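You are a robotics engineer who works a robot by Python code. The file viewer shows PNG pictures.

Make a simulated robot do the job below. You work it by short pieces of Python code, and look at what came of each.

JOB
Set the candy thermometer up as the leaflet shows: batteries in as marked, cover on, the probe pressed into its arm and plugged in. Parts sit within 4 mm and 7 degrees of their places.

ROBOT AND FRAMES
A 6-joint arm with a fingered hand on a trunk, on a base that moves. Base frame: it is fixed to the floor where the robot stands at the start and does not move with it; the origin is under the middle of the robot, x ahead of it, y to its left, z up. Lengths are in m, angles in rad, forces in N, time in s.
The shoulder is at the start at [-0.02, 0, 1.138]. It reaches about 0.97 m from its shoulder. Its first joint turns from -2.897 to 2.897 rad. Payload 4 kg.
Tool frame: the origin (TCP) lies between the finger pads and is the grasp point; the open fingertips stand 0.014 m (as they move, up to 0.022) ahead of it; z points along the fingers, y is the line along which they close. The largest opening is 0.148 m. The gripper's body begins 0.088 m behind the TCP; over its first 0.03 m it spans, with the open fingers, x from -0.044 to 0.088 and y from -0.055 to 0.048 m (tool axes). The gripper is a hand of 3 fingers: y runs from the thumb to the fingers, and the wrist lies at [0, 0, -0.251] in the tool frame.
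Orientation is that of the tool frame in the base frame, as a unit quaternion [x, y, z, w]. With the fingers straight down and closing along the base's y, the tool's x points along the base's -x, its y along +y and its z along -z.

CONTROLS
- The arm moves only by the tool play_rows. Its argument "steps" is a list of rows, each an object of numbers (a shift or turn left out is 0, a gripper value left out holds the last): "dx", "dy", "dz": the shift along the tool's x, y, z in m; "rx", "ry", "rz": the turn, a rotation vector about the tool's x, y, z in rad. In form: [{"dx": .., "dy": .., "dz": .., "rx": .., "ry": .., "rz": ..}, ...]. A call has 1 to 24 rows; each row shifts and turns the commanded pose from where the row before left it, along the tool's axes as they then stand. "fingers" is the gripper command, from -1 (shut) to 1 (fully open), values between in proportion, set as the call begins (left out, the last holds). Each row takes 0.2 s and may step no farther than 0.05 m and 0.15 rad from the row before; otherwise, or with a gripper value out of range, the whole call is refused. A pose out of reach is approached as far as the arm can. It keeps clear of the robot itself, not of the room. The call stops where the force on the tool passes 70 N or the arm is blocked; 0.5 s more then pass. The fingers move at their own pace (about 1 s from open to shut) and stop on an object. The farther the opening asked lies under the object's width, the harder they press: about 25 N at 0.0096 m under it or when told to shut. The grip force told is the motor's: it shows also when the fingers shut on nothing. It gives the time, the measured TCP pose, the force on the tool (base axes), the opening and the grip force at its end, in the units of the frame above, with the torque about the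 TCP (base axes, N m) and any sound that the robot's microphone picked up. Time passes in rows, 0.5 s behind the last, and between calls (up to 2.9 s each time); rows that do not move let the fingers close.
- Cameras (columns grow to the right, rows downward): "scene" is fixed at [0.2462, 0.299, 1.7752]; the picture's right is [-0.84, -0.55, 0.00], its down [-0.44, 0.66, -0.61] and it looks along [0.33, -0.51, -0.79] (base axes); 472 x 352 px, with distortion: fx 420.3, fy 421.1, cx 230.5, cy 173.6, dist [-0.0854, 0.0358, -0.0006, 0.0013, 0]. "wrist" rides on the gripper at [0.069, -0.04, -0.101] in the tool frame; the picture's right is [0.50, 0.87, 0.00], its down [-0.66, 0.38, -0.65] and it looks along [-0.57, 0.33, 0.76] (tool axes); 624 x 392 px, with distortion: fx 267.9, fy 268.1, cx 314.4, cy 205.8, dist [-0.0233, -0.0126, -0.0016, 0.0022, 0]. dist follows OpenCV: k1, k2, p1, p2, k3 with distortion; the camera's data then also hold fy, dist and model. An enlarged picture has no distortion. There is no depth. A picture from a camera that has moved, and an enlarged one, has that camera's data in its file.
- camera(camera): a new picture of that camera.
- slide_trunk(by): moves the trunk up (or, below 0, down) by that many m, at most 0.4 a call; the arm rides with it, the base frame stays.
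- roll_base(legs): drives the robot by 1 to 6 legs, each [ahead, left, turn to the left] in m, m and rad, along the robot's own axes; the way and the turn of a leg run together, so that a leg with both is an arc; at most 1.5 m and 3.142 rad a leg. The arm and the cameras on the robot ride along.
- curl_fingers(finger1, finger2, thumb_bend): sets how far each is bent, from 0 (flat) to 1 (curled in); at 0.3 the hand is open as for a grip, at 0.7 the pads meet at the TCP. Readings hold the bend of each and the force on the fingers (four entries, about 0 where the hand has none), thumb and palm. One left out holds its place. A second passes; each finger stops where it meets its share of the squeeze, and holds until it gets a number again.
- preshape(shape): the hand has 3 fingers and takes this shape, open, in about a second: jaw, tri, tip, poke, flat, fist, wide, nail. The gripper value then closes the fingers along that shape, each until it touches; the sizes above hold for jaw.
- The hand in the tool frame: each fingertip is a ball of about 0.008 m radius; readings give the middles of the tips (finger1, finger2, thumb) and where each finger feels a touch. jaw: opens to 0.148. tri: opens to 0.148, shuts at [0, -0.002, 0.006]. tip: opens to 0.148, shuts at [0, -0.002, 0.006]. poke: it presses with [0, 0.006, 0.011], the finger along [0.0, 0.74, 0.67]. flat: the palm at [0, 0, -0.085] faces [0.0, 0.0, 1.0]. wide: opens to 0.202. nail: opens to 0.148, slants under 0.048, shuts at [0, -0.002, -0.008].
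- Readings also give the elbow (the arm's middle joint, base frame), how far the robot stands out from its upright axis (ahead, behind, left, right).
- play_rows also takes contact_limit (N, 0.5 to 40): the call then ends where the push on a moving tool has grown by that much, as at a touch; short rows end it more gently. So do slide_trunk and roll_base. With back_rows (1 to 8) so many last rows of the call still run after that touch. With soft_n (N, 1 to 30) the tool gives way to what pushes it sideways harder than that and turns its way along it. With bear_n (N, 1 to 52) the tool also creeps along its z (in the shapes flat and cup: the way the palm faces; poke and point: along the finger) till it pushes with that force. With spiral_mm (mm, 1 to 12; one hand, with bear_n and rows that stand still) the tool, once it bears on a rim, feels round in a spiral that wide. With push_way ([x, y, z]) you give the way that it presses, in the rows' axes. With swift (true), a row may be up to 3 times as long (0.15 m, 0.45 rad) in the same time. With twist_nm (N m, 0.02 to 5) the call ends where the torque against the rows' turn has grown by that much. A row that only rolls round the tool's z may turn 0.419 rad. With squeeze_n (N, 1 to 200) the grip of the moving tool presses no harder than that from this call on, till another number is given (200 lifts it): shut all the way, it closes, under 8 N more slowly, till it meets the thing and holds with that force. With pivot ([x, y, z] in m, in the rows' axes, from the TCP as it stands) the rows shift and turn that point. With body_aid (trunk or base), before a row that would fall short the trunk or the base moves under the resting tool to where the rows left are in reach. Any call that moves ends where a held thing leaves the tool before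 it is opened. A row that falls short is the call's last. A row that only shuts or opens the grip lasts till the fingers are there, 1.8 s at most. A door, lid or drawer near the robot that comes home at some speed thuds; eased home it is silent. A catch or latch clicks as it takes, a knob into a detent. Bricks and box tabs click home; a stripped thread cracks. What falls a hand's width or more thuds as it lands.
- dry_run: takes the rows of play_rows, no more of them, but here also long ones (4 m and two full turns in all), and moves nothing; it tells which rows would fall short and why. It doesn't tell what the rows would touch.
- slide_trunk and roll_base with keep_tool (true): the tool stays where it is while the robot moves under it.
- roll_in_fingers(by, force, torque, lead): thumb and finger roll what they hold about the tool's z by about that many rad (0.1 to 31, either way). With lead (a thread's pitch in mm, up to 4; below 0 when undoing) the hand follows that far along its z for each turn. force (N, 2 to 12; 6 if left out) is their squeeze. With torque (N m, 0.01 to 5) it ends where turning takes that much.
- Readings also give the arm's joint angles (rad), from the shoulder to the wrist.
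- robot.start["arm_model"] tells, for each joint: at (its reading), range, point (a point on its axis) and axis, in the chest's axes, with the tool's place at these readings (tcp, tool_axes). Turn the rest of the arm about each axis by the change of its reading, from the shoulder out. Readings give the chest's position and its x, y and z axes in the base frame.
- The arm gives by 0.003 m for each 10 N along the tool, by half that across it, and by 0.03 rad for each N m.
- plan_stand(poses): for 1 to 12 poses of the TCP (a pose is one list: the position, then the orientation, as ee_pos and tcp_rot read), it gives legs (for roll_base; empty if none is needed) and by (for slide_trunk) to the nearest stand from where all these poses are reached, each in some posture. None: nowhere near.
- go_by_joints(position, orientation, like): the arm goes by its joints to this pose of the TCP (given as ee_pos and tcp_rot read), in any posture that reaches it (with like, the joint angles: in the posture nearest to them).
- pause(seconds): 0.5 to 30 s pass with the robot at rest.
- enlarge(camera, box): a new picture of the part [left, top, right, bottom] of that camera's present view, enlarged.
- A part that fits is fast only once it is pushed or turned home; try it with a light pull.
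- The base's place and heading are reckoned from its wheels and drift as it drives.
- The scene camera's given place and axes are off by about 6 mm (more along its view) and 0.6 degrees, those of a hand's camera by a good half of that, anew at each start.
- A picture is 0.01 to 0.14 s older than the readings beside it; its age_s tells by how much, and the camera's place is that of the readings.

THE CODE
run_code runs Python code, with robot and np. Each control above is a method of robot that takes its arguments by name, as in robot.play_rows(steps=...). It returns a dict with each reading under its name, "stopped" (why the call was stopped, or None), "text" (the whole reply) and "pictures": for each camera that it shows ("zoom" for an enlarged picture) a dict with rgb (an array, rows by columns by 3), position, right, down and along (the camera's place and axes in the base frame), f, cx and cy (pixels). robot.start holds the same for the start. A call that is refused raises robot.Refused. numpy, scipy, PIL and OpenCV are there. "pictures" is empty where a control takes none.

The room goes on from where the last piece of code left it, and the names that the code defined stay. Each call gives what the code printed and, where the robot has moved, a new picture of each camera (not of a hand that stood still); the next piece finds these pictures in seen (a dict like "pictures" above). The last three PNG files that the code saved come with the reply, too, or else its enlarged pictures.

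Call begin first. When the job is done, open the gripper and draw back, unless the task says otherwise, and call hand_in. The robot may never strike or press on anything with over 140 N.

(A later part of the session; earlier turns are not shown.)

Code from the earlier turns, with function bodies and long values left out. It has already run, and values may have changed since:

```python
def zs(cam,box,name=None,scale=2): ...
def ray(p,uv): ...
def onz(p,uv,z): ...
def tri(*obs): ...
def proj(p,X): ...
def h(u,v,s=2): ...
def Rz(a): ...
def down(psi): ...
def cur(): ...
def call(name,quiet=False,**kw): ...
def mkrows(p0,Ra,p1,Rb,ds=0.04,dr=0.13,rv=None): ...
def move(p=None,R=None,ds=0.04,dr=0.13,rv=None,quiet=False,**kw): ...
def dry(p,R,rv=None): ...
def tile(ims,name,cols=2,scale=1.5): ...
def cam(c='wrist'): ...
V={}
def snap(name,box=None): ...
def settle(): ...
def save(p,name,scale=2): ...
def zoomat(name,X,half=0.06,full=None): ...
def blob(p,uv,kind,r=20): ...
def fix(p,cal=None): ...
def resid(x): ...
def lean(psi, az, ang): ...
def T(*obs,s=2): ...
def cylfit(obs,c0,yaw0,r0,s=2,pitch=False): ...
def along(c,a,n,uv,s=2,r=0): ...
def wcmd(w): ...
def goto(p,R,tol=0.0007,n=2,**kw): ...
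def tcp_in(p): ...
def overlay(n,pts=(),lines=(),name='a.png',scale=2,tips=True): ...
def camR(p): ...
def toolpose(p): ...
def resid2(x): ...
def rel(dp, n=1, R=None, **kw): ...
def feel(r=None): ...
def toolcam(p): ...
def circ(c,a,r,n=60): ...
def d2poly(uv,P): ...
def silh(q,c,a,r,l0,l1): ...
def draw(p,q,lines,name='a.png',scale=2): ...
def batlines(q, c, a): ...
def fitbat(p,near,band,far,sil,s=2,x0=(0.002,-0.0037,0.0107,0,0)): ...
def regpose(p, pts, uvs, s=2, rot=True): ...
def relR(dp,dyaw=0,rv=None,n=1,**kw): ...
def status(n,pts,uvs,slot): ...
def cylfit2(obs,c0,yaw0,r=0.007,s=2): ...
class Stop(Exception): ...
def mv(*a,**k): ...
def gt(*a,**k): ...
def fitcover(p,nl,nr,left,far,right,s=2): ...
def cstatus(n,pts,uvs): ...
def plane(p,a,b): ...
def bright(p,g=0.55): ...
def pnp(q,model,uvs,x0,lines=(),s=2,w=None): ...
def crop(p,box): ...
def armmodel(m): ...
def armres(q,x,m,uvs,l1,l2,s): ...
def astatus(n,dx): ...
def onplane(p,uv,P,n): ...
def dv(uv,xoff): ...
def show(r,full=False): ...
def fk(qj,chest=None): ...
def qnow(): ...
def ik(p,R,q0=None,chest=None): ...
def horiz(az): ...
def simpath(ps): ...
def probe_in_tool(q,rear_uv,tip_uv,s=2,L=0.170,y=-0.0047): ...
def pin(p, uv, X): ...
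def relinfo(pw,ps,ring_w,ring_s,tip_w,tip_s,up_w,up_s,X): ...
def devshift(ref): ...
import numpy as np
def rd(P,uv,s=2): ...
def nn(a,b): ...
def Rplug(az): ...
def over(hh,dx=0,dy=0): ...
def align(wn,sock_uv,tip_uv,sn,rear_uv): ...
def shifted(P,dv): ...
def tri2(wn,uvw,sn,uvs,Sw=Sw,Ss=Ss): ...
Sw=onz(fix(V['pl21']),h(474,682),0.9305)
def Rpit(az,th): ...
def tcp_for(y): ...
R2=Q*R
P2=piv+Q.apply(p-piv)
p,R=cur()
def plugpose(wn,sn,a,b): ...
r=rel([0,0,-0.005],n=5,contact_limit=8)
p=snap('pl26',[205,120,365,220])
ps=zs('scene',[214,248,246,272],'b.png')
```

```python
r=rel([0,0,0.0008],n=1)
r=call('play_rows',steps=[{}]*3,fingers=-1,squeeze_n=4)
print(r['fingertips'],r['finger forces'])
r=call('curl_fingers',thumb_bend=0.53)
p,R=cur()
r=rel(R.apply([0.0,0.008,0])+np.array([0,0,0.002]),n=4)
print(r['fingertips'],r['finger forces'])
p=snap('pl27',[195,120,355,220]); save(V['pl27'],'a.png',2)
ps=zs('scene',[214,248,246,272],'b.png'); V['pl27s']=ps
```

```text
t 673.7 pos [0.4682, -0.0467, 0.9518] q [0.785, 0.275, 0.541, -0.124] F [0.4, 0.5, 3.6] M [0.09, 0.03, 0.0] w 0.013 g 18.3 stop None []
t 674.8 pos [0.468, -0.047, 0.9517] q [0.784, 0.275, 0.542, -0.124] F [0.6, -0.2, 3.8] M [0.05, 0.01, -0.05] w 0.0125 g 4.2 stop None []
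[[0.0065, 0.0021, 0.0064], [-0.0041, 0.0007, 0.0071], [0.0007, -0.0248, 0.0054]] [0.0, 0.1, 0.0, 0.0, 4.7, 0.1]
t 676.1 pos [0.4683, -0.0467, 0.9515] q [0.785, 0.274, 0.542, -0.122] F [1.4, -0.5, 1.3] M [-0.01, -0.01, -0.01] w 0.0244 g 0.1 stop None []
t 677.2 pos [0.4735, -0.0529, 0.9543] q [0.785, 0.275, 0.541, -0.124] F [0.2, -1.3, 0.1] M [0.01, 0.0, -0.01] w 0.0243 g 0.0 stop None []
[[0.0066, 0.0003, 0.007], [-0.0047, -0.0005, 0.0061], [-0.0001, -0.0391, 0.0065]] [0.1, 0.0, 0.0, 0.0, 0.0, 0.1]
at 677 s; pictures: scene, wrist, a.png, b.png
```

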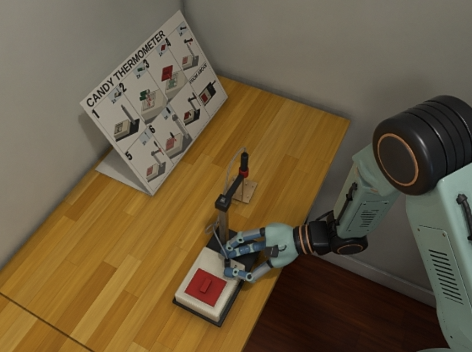

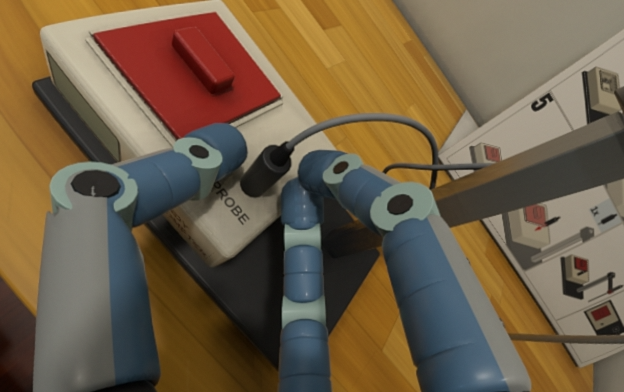

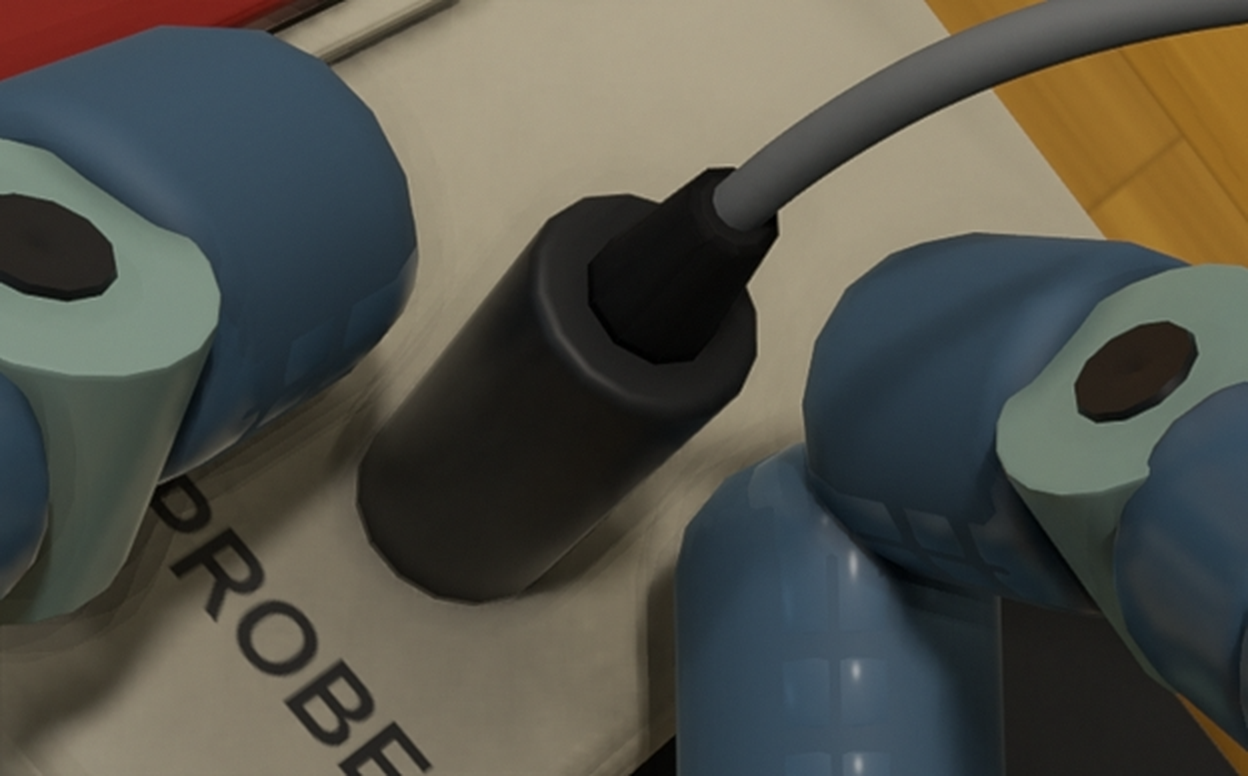

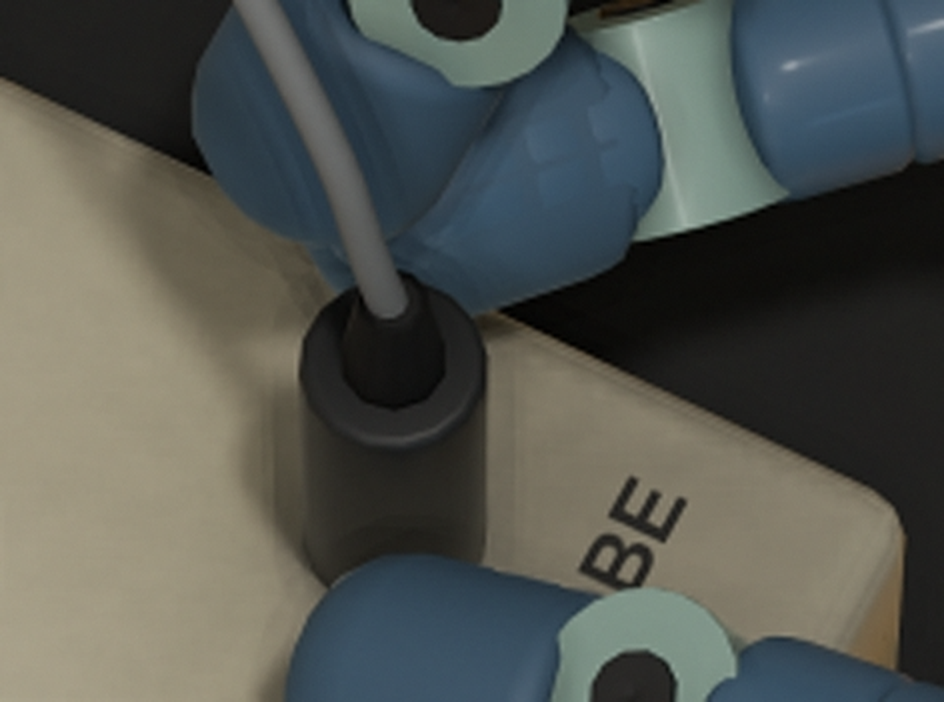

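```python
plugpose('pl27','pl27s',((742,212),(388,308)),((652,298),(394,365)))
p,R=cur()
r=rel(R.apply([0,0,-0.03]),n=4,contact_limit=4)
r=mv(np.array([0.405,-0.10,1.01]),Rpit(0.8,0.15),ds=0.02,dr=0.07)
print(r['joint angles'])
pw=cam('wrist'); V['end1']=pw; save(pw,'a.png',2)
ps=zs('scene',[110,135,360,325],'b.png'); V['end1s']=ps
```

```text
relief top [ 0.4665 -0.0347  0.9678] 0.0005 from socket [0.0005 0.0002 0.0373] tilt 0.8 tool [ 0.0159 -0.0175 -0.0017]
rear face [ 0.466  -0.0347  0.9585] 0.0002 from socket [0.     0.0002 0.028 ] tilt 0.3 tool [ 0.0073 -0.0187  0.0015]
t 678.9 pos [0.4511, -0.0679, 0.9676] q [0.785, 0.275, 0.541, -0.123] F [0.3, 0.2, 0.1] M [0.0, 0.04, -0.01] w 0.0243 g 0.0 stop None []
t 680.4 pos [0.4037, -0.0993, 1.0092] q [0.699, 0.297, 0.6, -0.252] F [-0.4, 0.4, 0.4] M [0.0, -0.02, 0.0] w 0.0244 g 0.0 stop None []
[0.824, 0.672, 0.0, 2.232, -1.627, -1.513, 1.717]
at 680 s; pictures: scene, wrist, a.png, b.png
```

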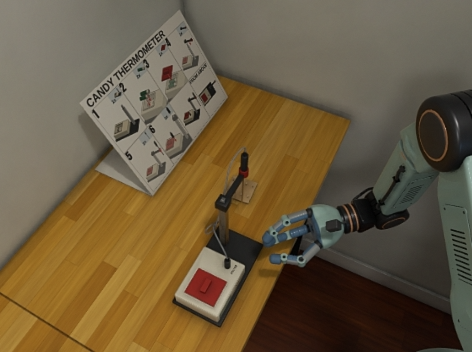

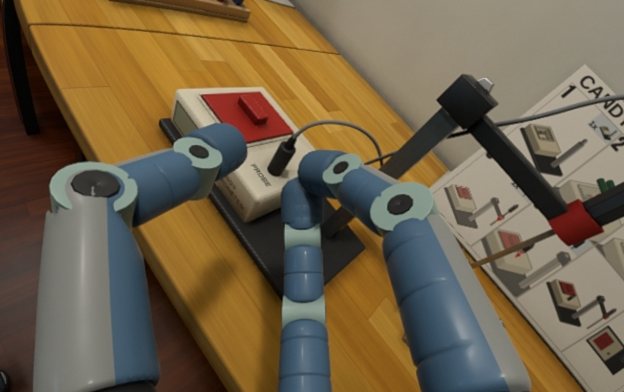

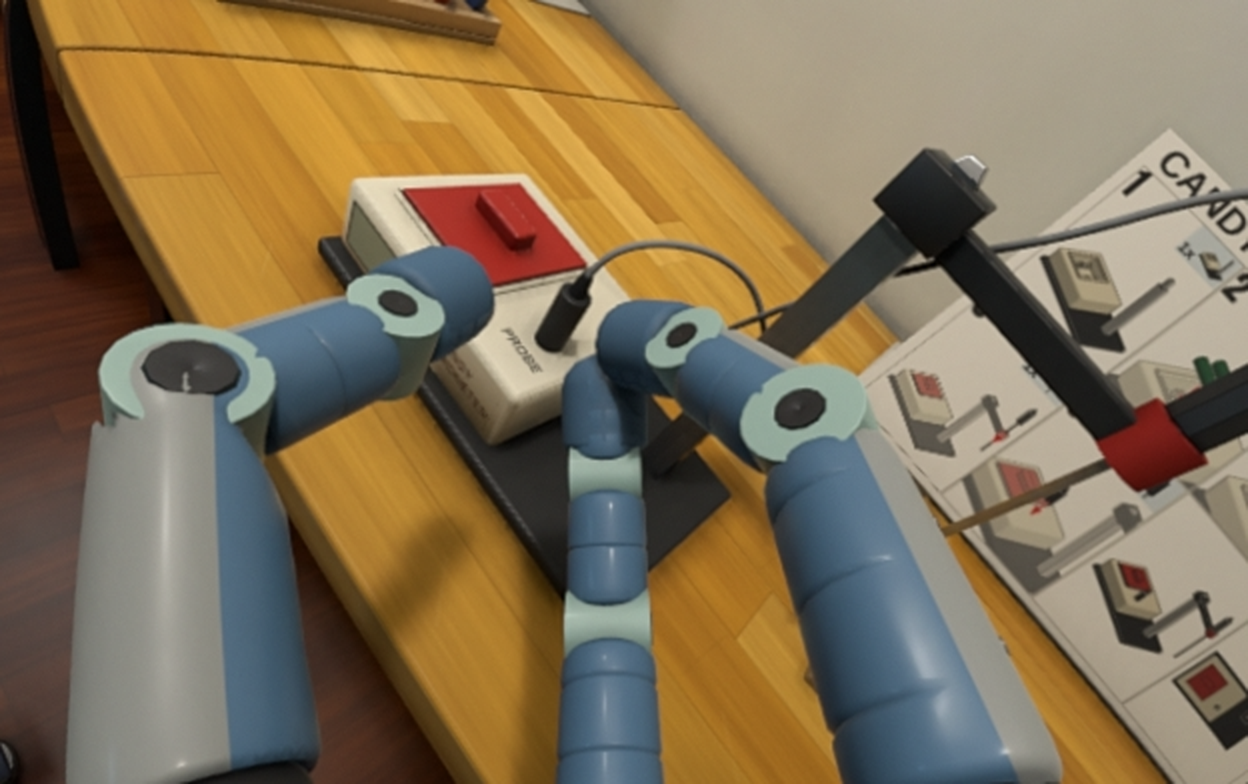

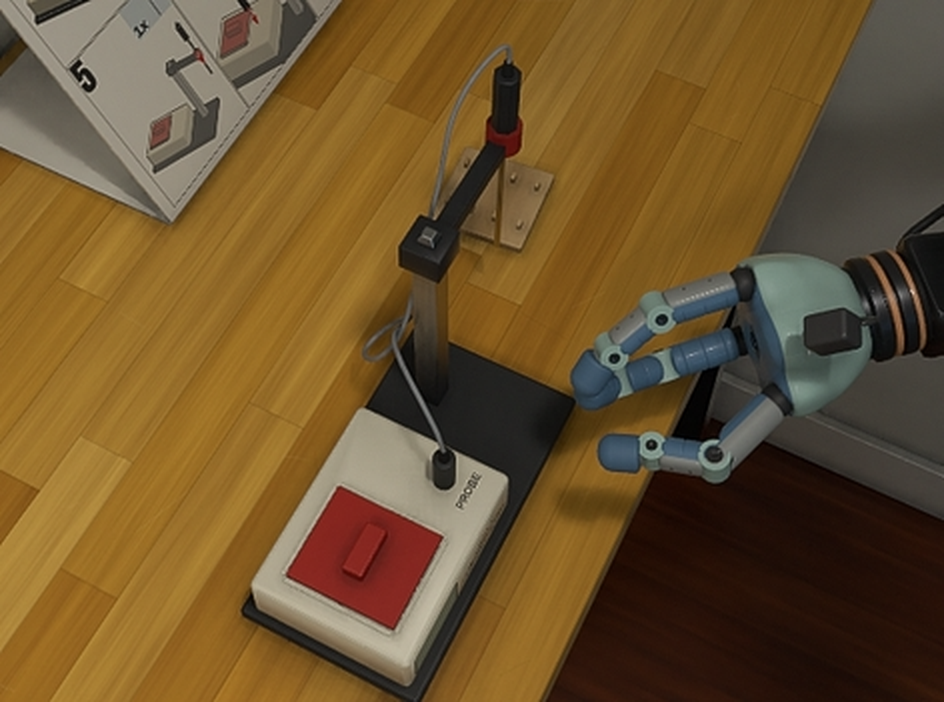

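```python
p=snap('e2',[410,60,570,160]); save(V['e2'],'a.png',1.6)
p=snap('e3',[464,170,624,270]); save(V['e3'],'b.png',1.6)
p=snap('e4',[530,265,624,390]); save(V['e4'],'c.png',1.6)
```

```text
at 680 s; pictures: a.png, b.png, c.png
```

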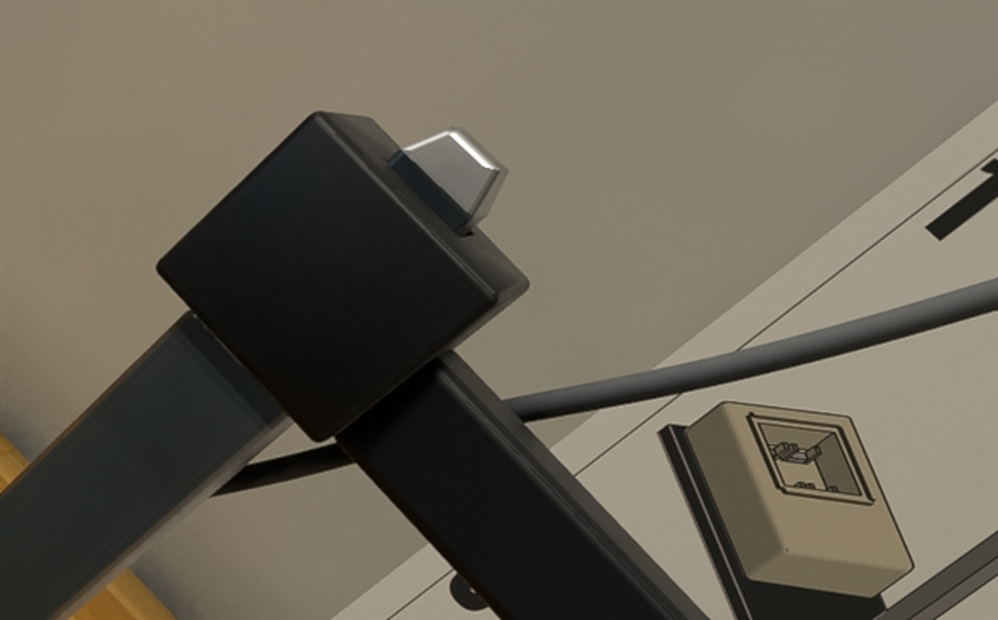

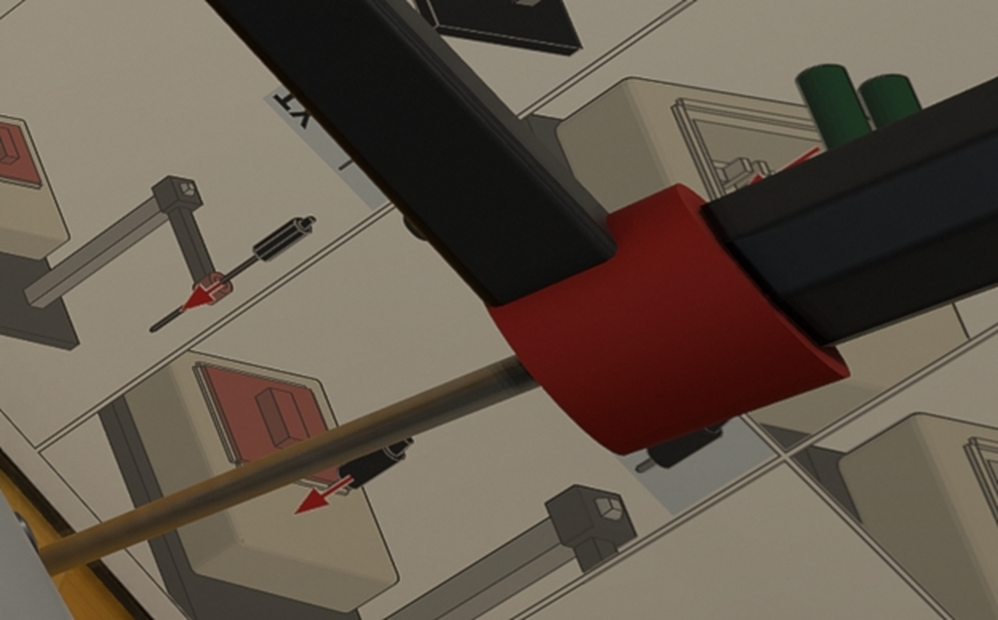

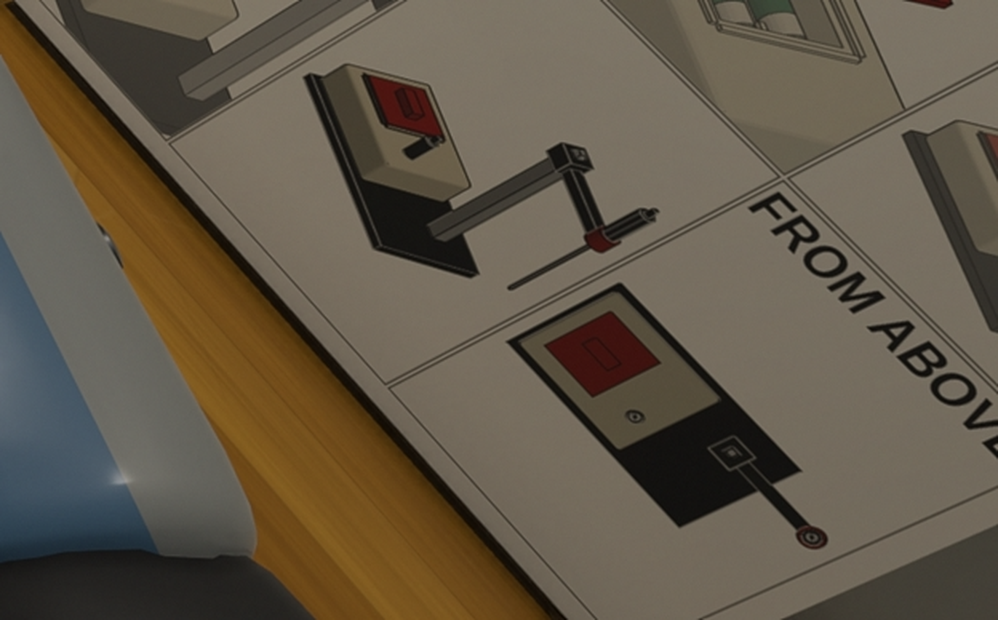

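```python
r=mv(np.array([0.392,-0.125,0.982]),horiz(0.75),ds=0.02,dr=0.07)
pw=cam('wrist'); V['end2']=pw; print(pw['position'])
uv=proj(pw,np.array([0.516,-0.099,1.055]))[0]; print(uv)
u0=int(np.clip(uv[0]-56,0,624-112)); v0=int(np.clip(uv[1]-35,0,392-70))
p=snap('e5',[u0,v0,u0+112,v0+70]); save(bright(V['e5']),'a.png',1.6)
save(pw,'b.png',2)
```

```text
t 681.5 pos [0.3928, -0.1261, 0.982] q [0.657, 0.26, 0.659, -0.259] F [0.0, -0.1, -0.7] M [-0.03, -0.05, -0.06] w 0.0244 g 0.2 stop None []
[ 0.292  -0.1662  1.0503]
[442.3715  65.1007]
at 681 s; pictures: scene, wrist, a.png, b.png
```

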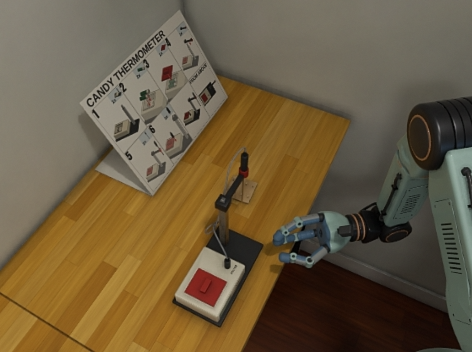

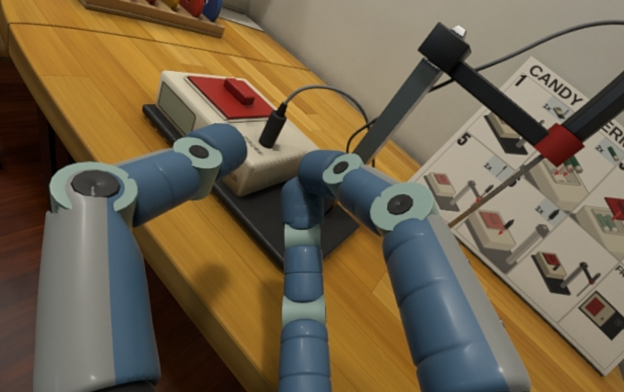

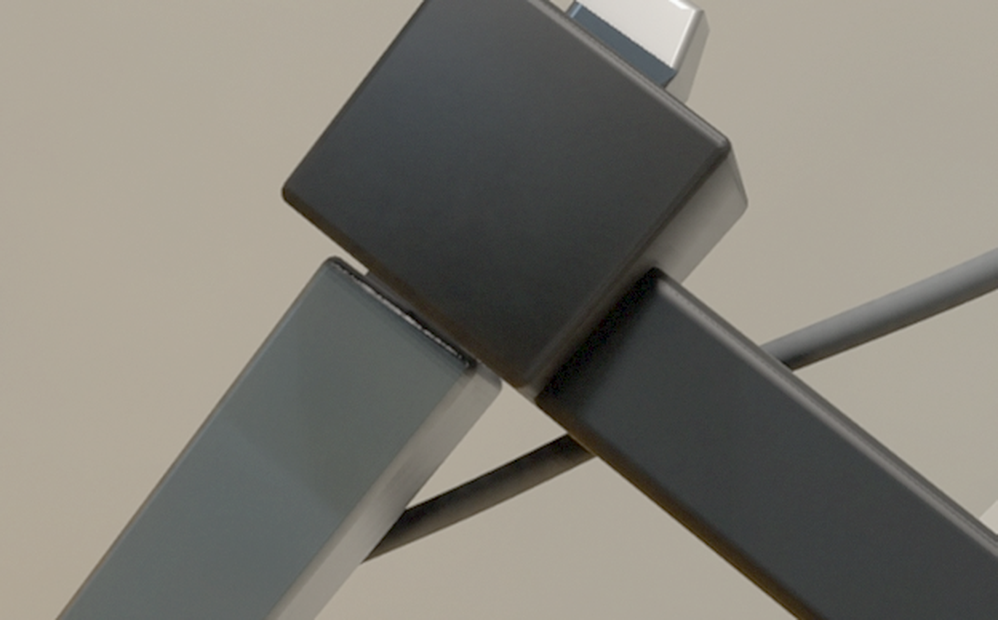

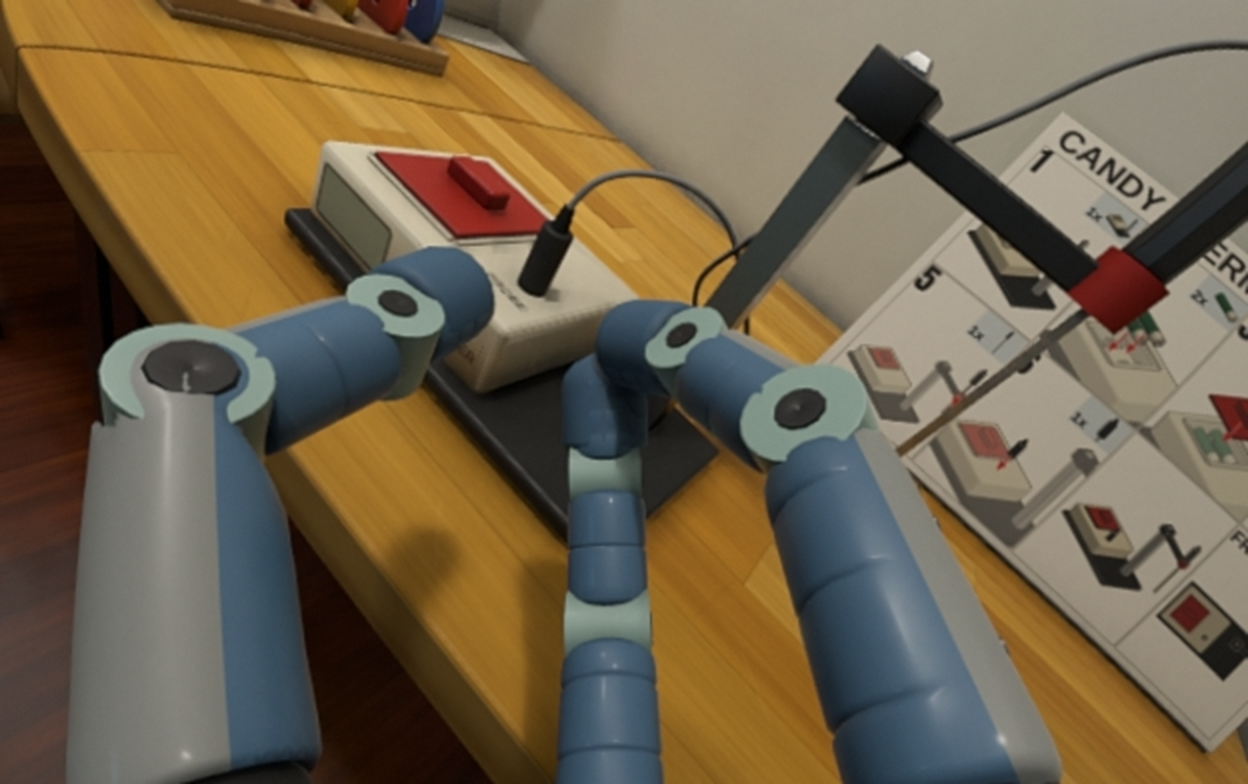

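```python
P=fix(V['end2'])
_,a1=rd(P,(1082,315)); _,a2=rd(P,(901,452)); nw=nn(a1,a2)
_,b1=rd(V['end1s'],(508,70)); _,b2=rd(V['end1s'],(497,242)); ns=nn(b1,b2)
a=np.cross(nw,ns); a/=np.linalg.norm(a); a*=np.sign(a[2]); print('probe axis',a,np.degrees(np.arccos(a[2])))
A=onz(V['end1s'],h(429,238),1.076); B=onz(V['end1s'],h(505,126),1.066); print('arm heading',np.degrees(np.arctan2(B[0]-A[0],-(B[1]-A[1]))),'device',np.degrees(0.099))
r=mv(np.array([0.36,-0.20,1.12]),horiz(0.55),ds=0.03,dr=0.07) if 'every row' in dry(np.array([0.36,-0.20,1.12]),horiz(0.55))['text'] else mv(np.array([0.38,-0.17,1.13]),horiz(0.8))
print(r['joint angles'])
```

```text
probe axis [-0.0005 -0.0285  0.9996] 1.633916079341634
arm heading 6.394264531597653 device 5.672282171795151
every row is in reach
fingertips at the last pose, as now bent (base frame): [[0.366, -0.196, 1.126], [0.365, -0.196, 1.115], [0.345, -0.163, 1.12]]
t 683.1 pos [0.3606, -0.1994, 1.1203] q [0.683, 0.193, 0.678, -0.194] F [-0.5, -0.4, -0.7] M [0.0, 0.01, 0.04] w 0.0244 g 0.0 stop None []
[1.11, 0.487, 0.0, 2.274, -1.621, -1.695, 1.892]
at 683 s; pictures: scene, wrist
```

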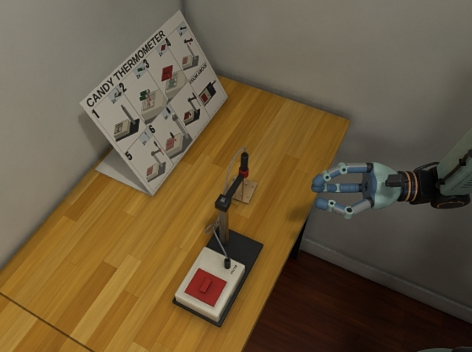

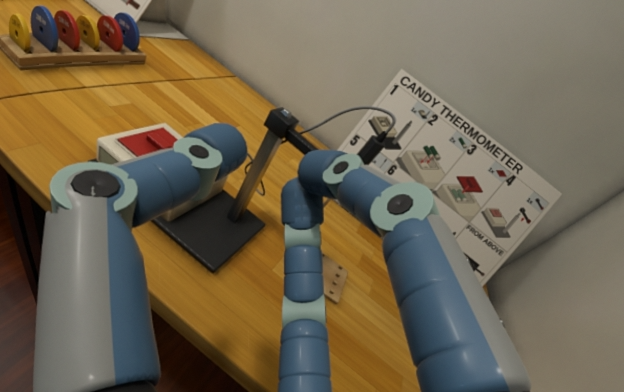

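```python
r=call('play_rows',steps=[{}]*5,fingers=1,squeeze_n=200)
r=call('pause',seconds=5)
pe=cam('scene')
from PIL import Image
im=np.hstack([robot.start['pictures']['scene']['rgb'],pe['rgb']])
Image.fromarray(im.astype('uint8')).resize((im.shape[1]*3//2,im.shape[0]*3//2),Image.LANCZOS).save('a.png')
ps=zs('scene',[110,135,360,325],'b.png')
d=np.abs(ps['rgb'].astype(float)-V['end1s']['rgb'].astype(float)).mean(2)
print('change over device area',d[20:340,110:270].mean(), (d[20:340,110:270]>35).sum())
```

```text
t 685.0 pos [0.3607, -0.1994, 1.1199] q [0.682, 0.193, 0.679, -0.194] F [-1.4, -0.5, 0.1] M [0.02, -0.01, -0.04] w 0.1474 g 0.1 stop None []
t 690.0 pos [0.3607, -0.1994, 1.1199] q [0.682, 0.193, 0.678, -0.195] F [0.8, -0.1, -0.5] M [0.01, 0.01, -0.04] w 0.1474 g 0.1 stop None []
change over device area 0.8480013020833335 0
at 690 s; pictures: scene, wrist, a.png, b.png
```

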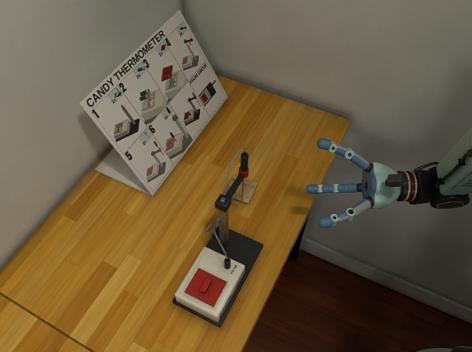

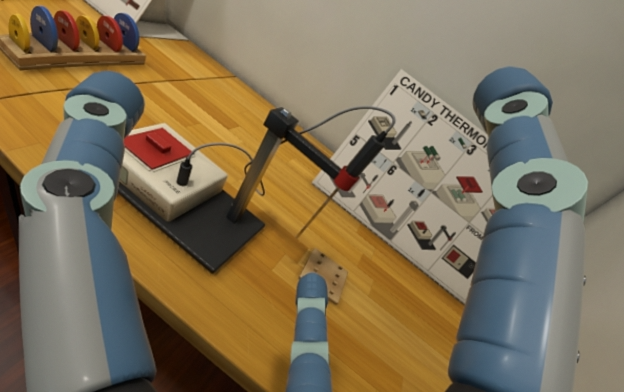

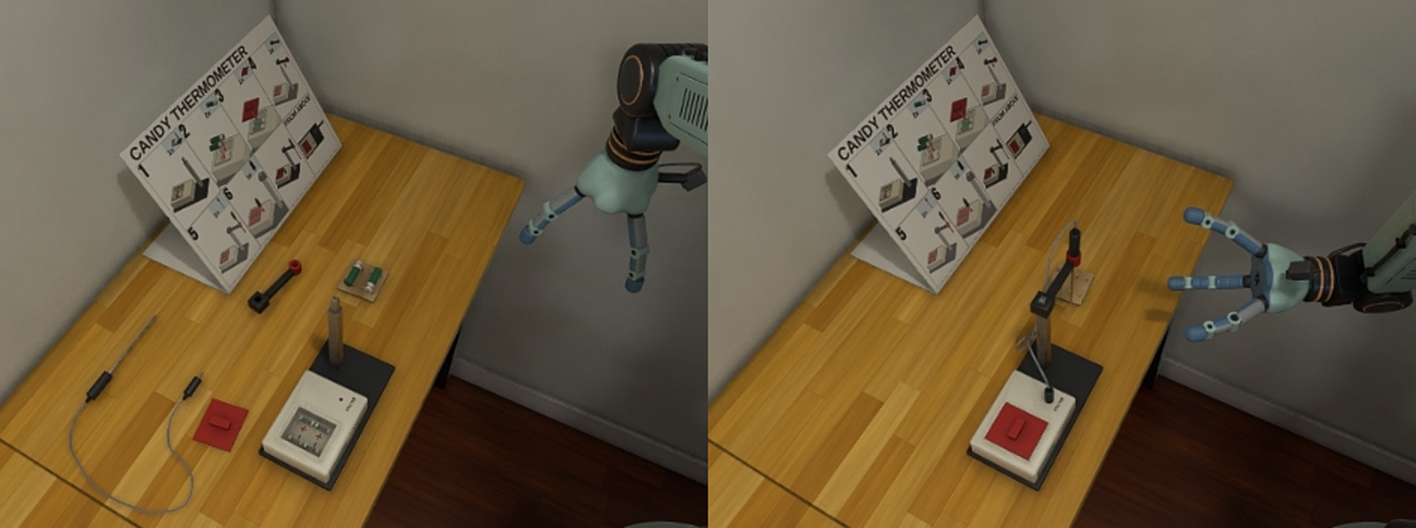

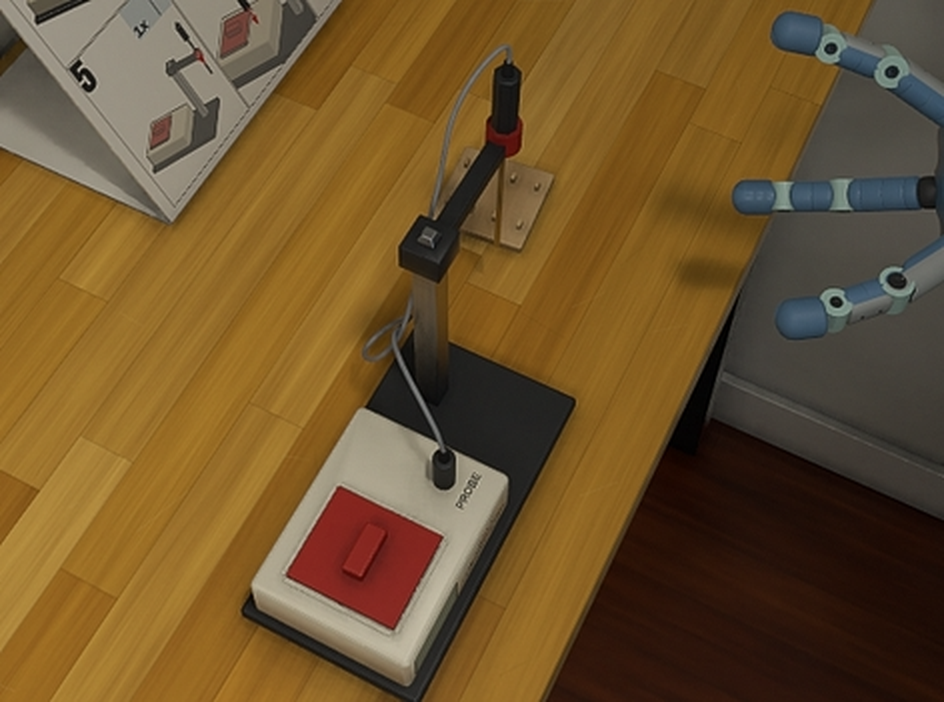

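Request:
hand_in()

```text
Handed in.
```

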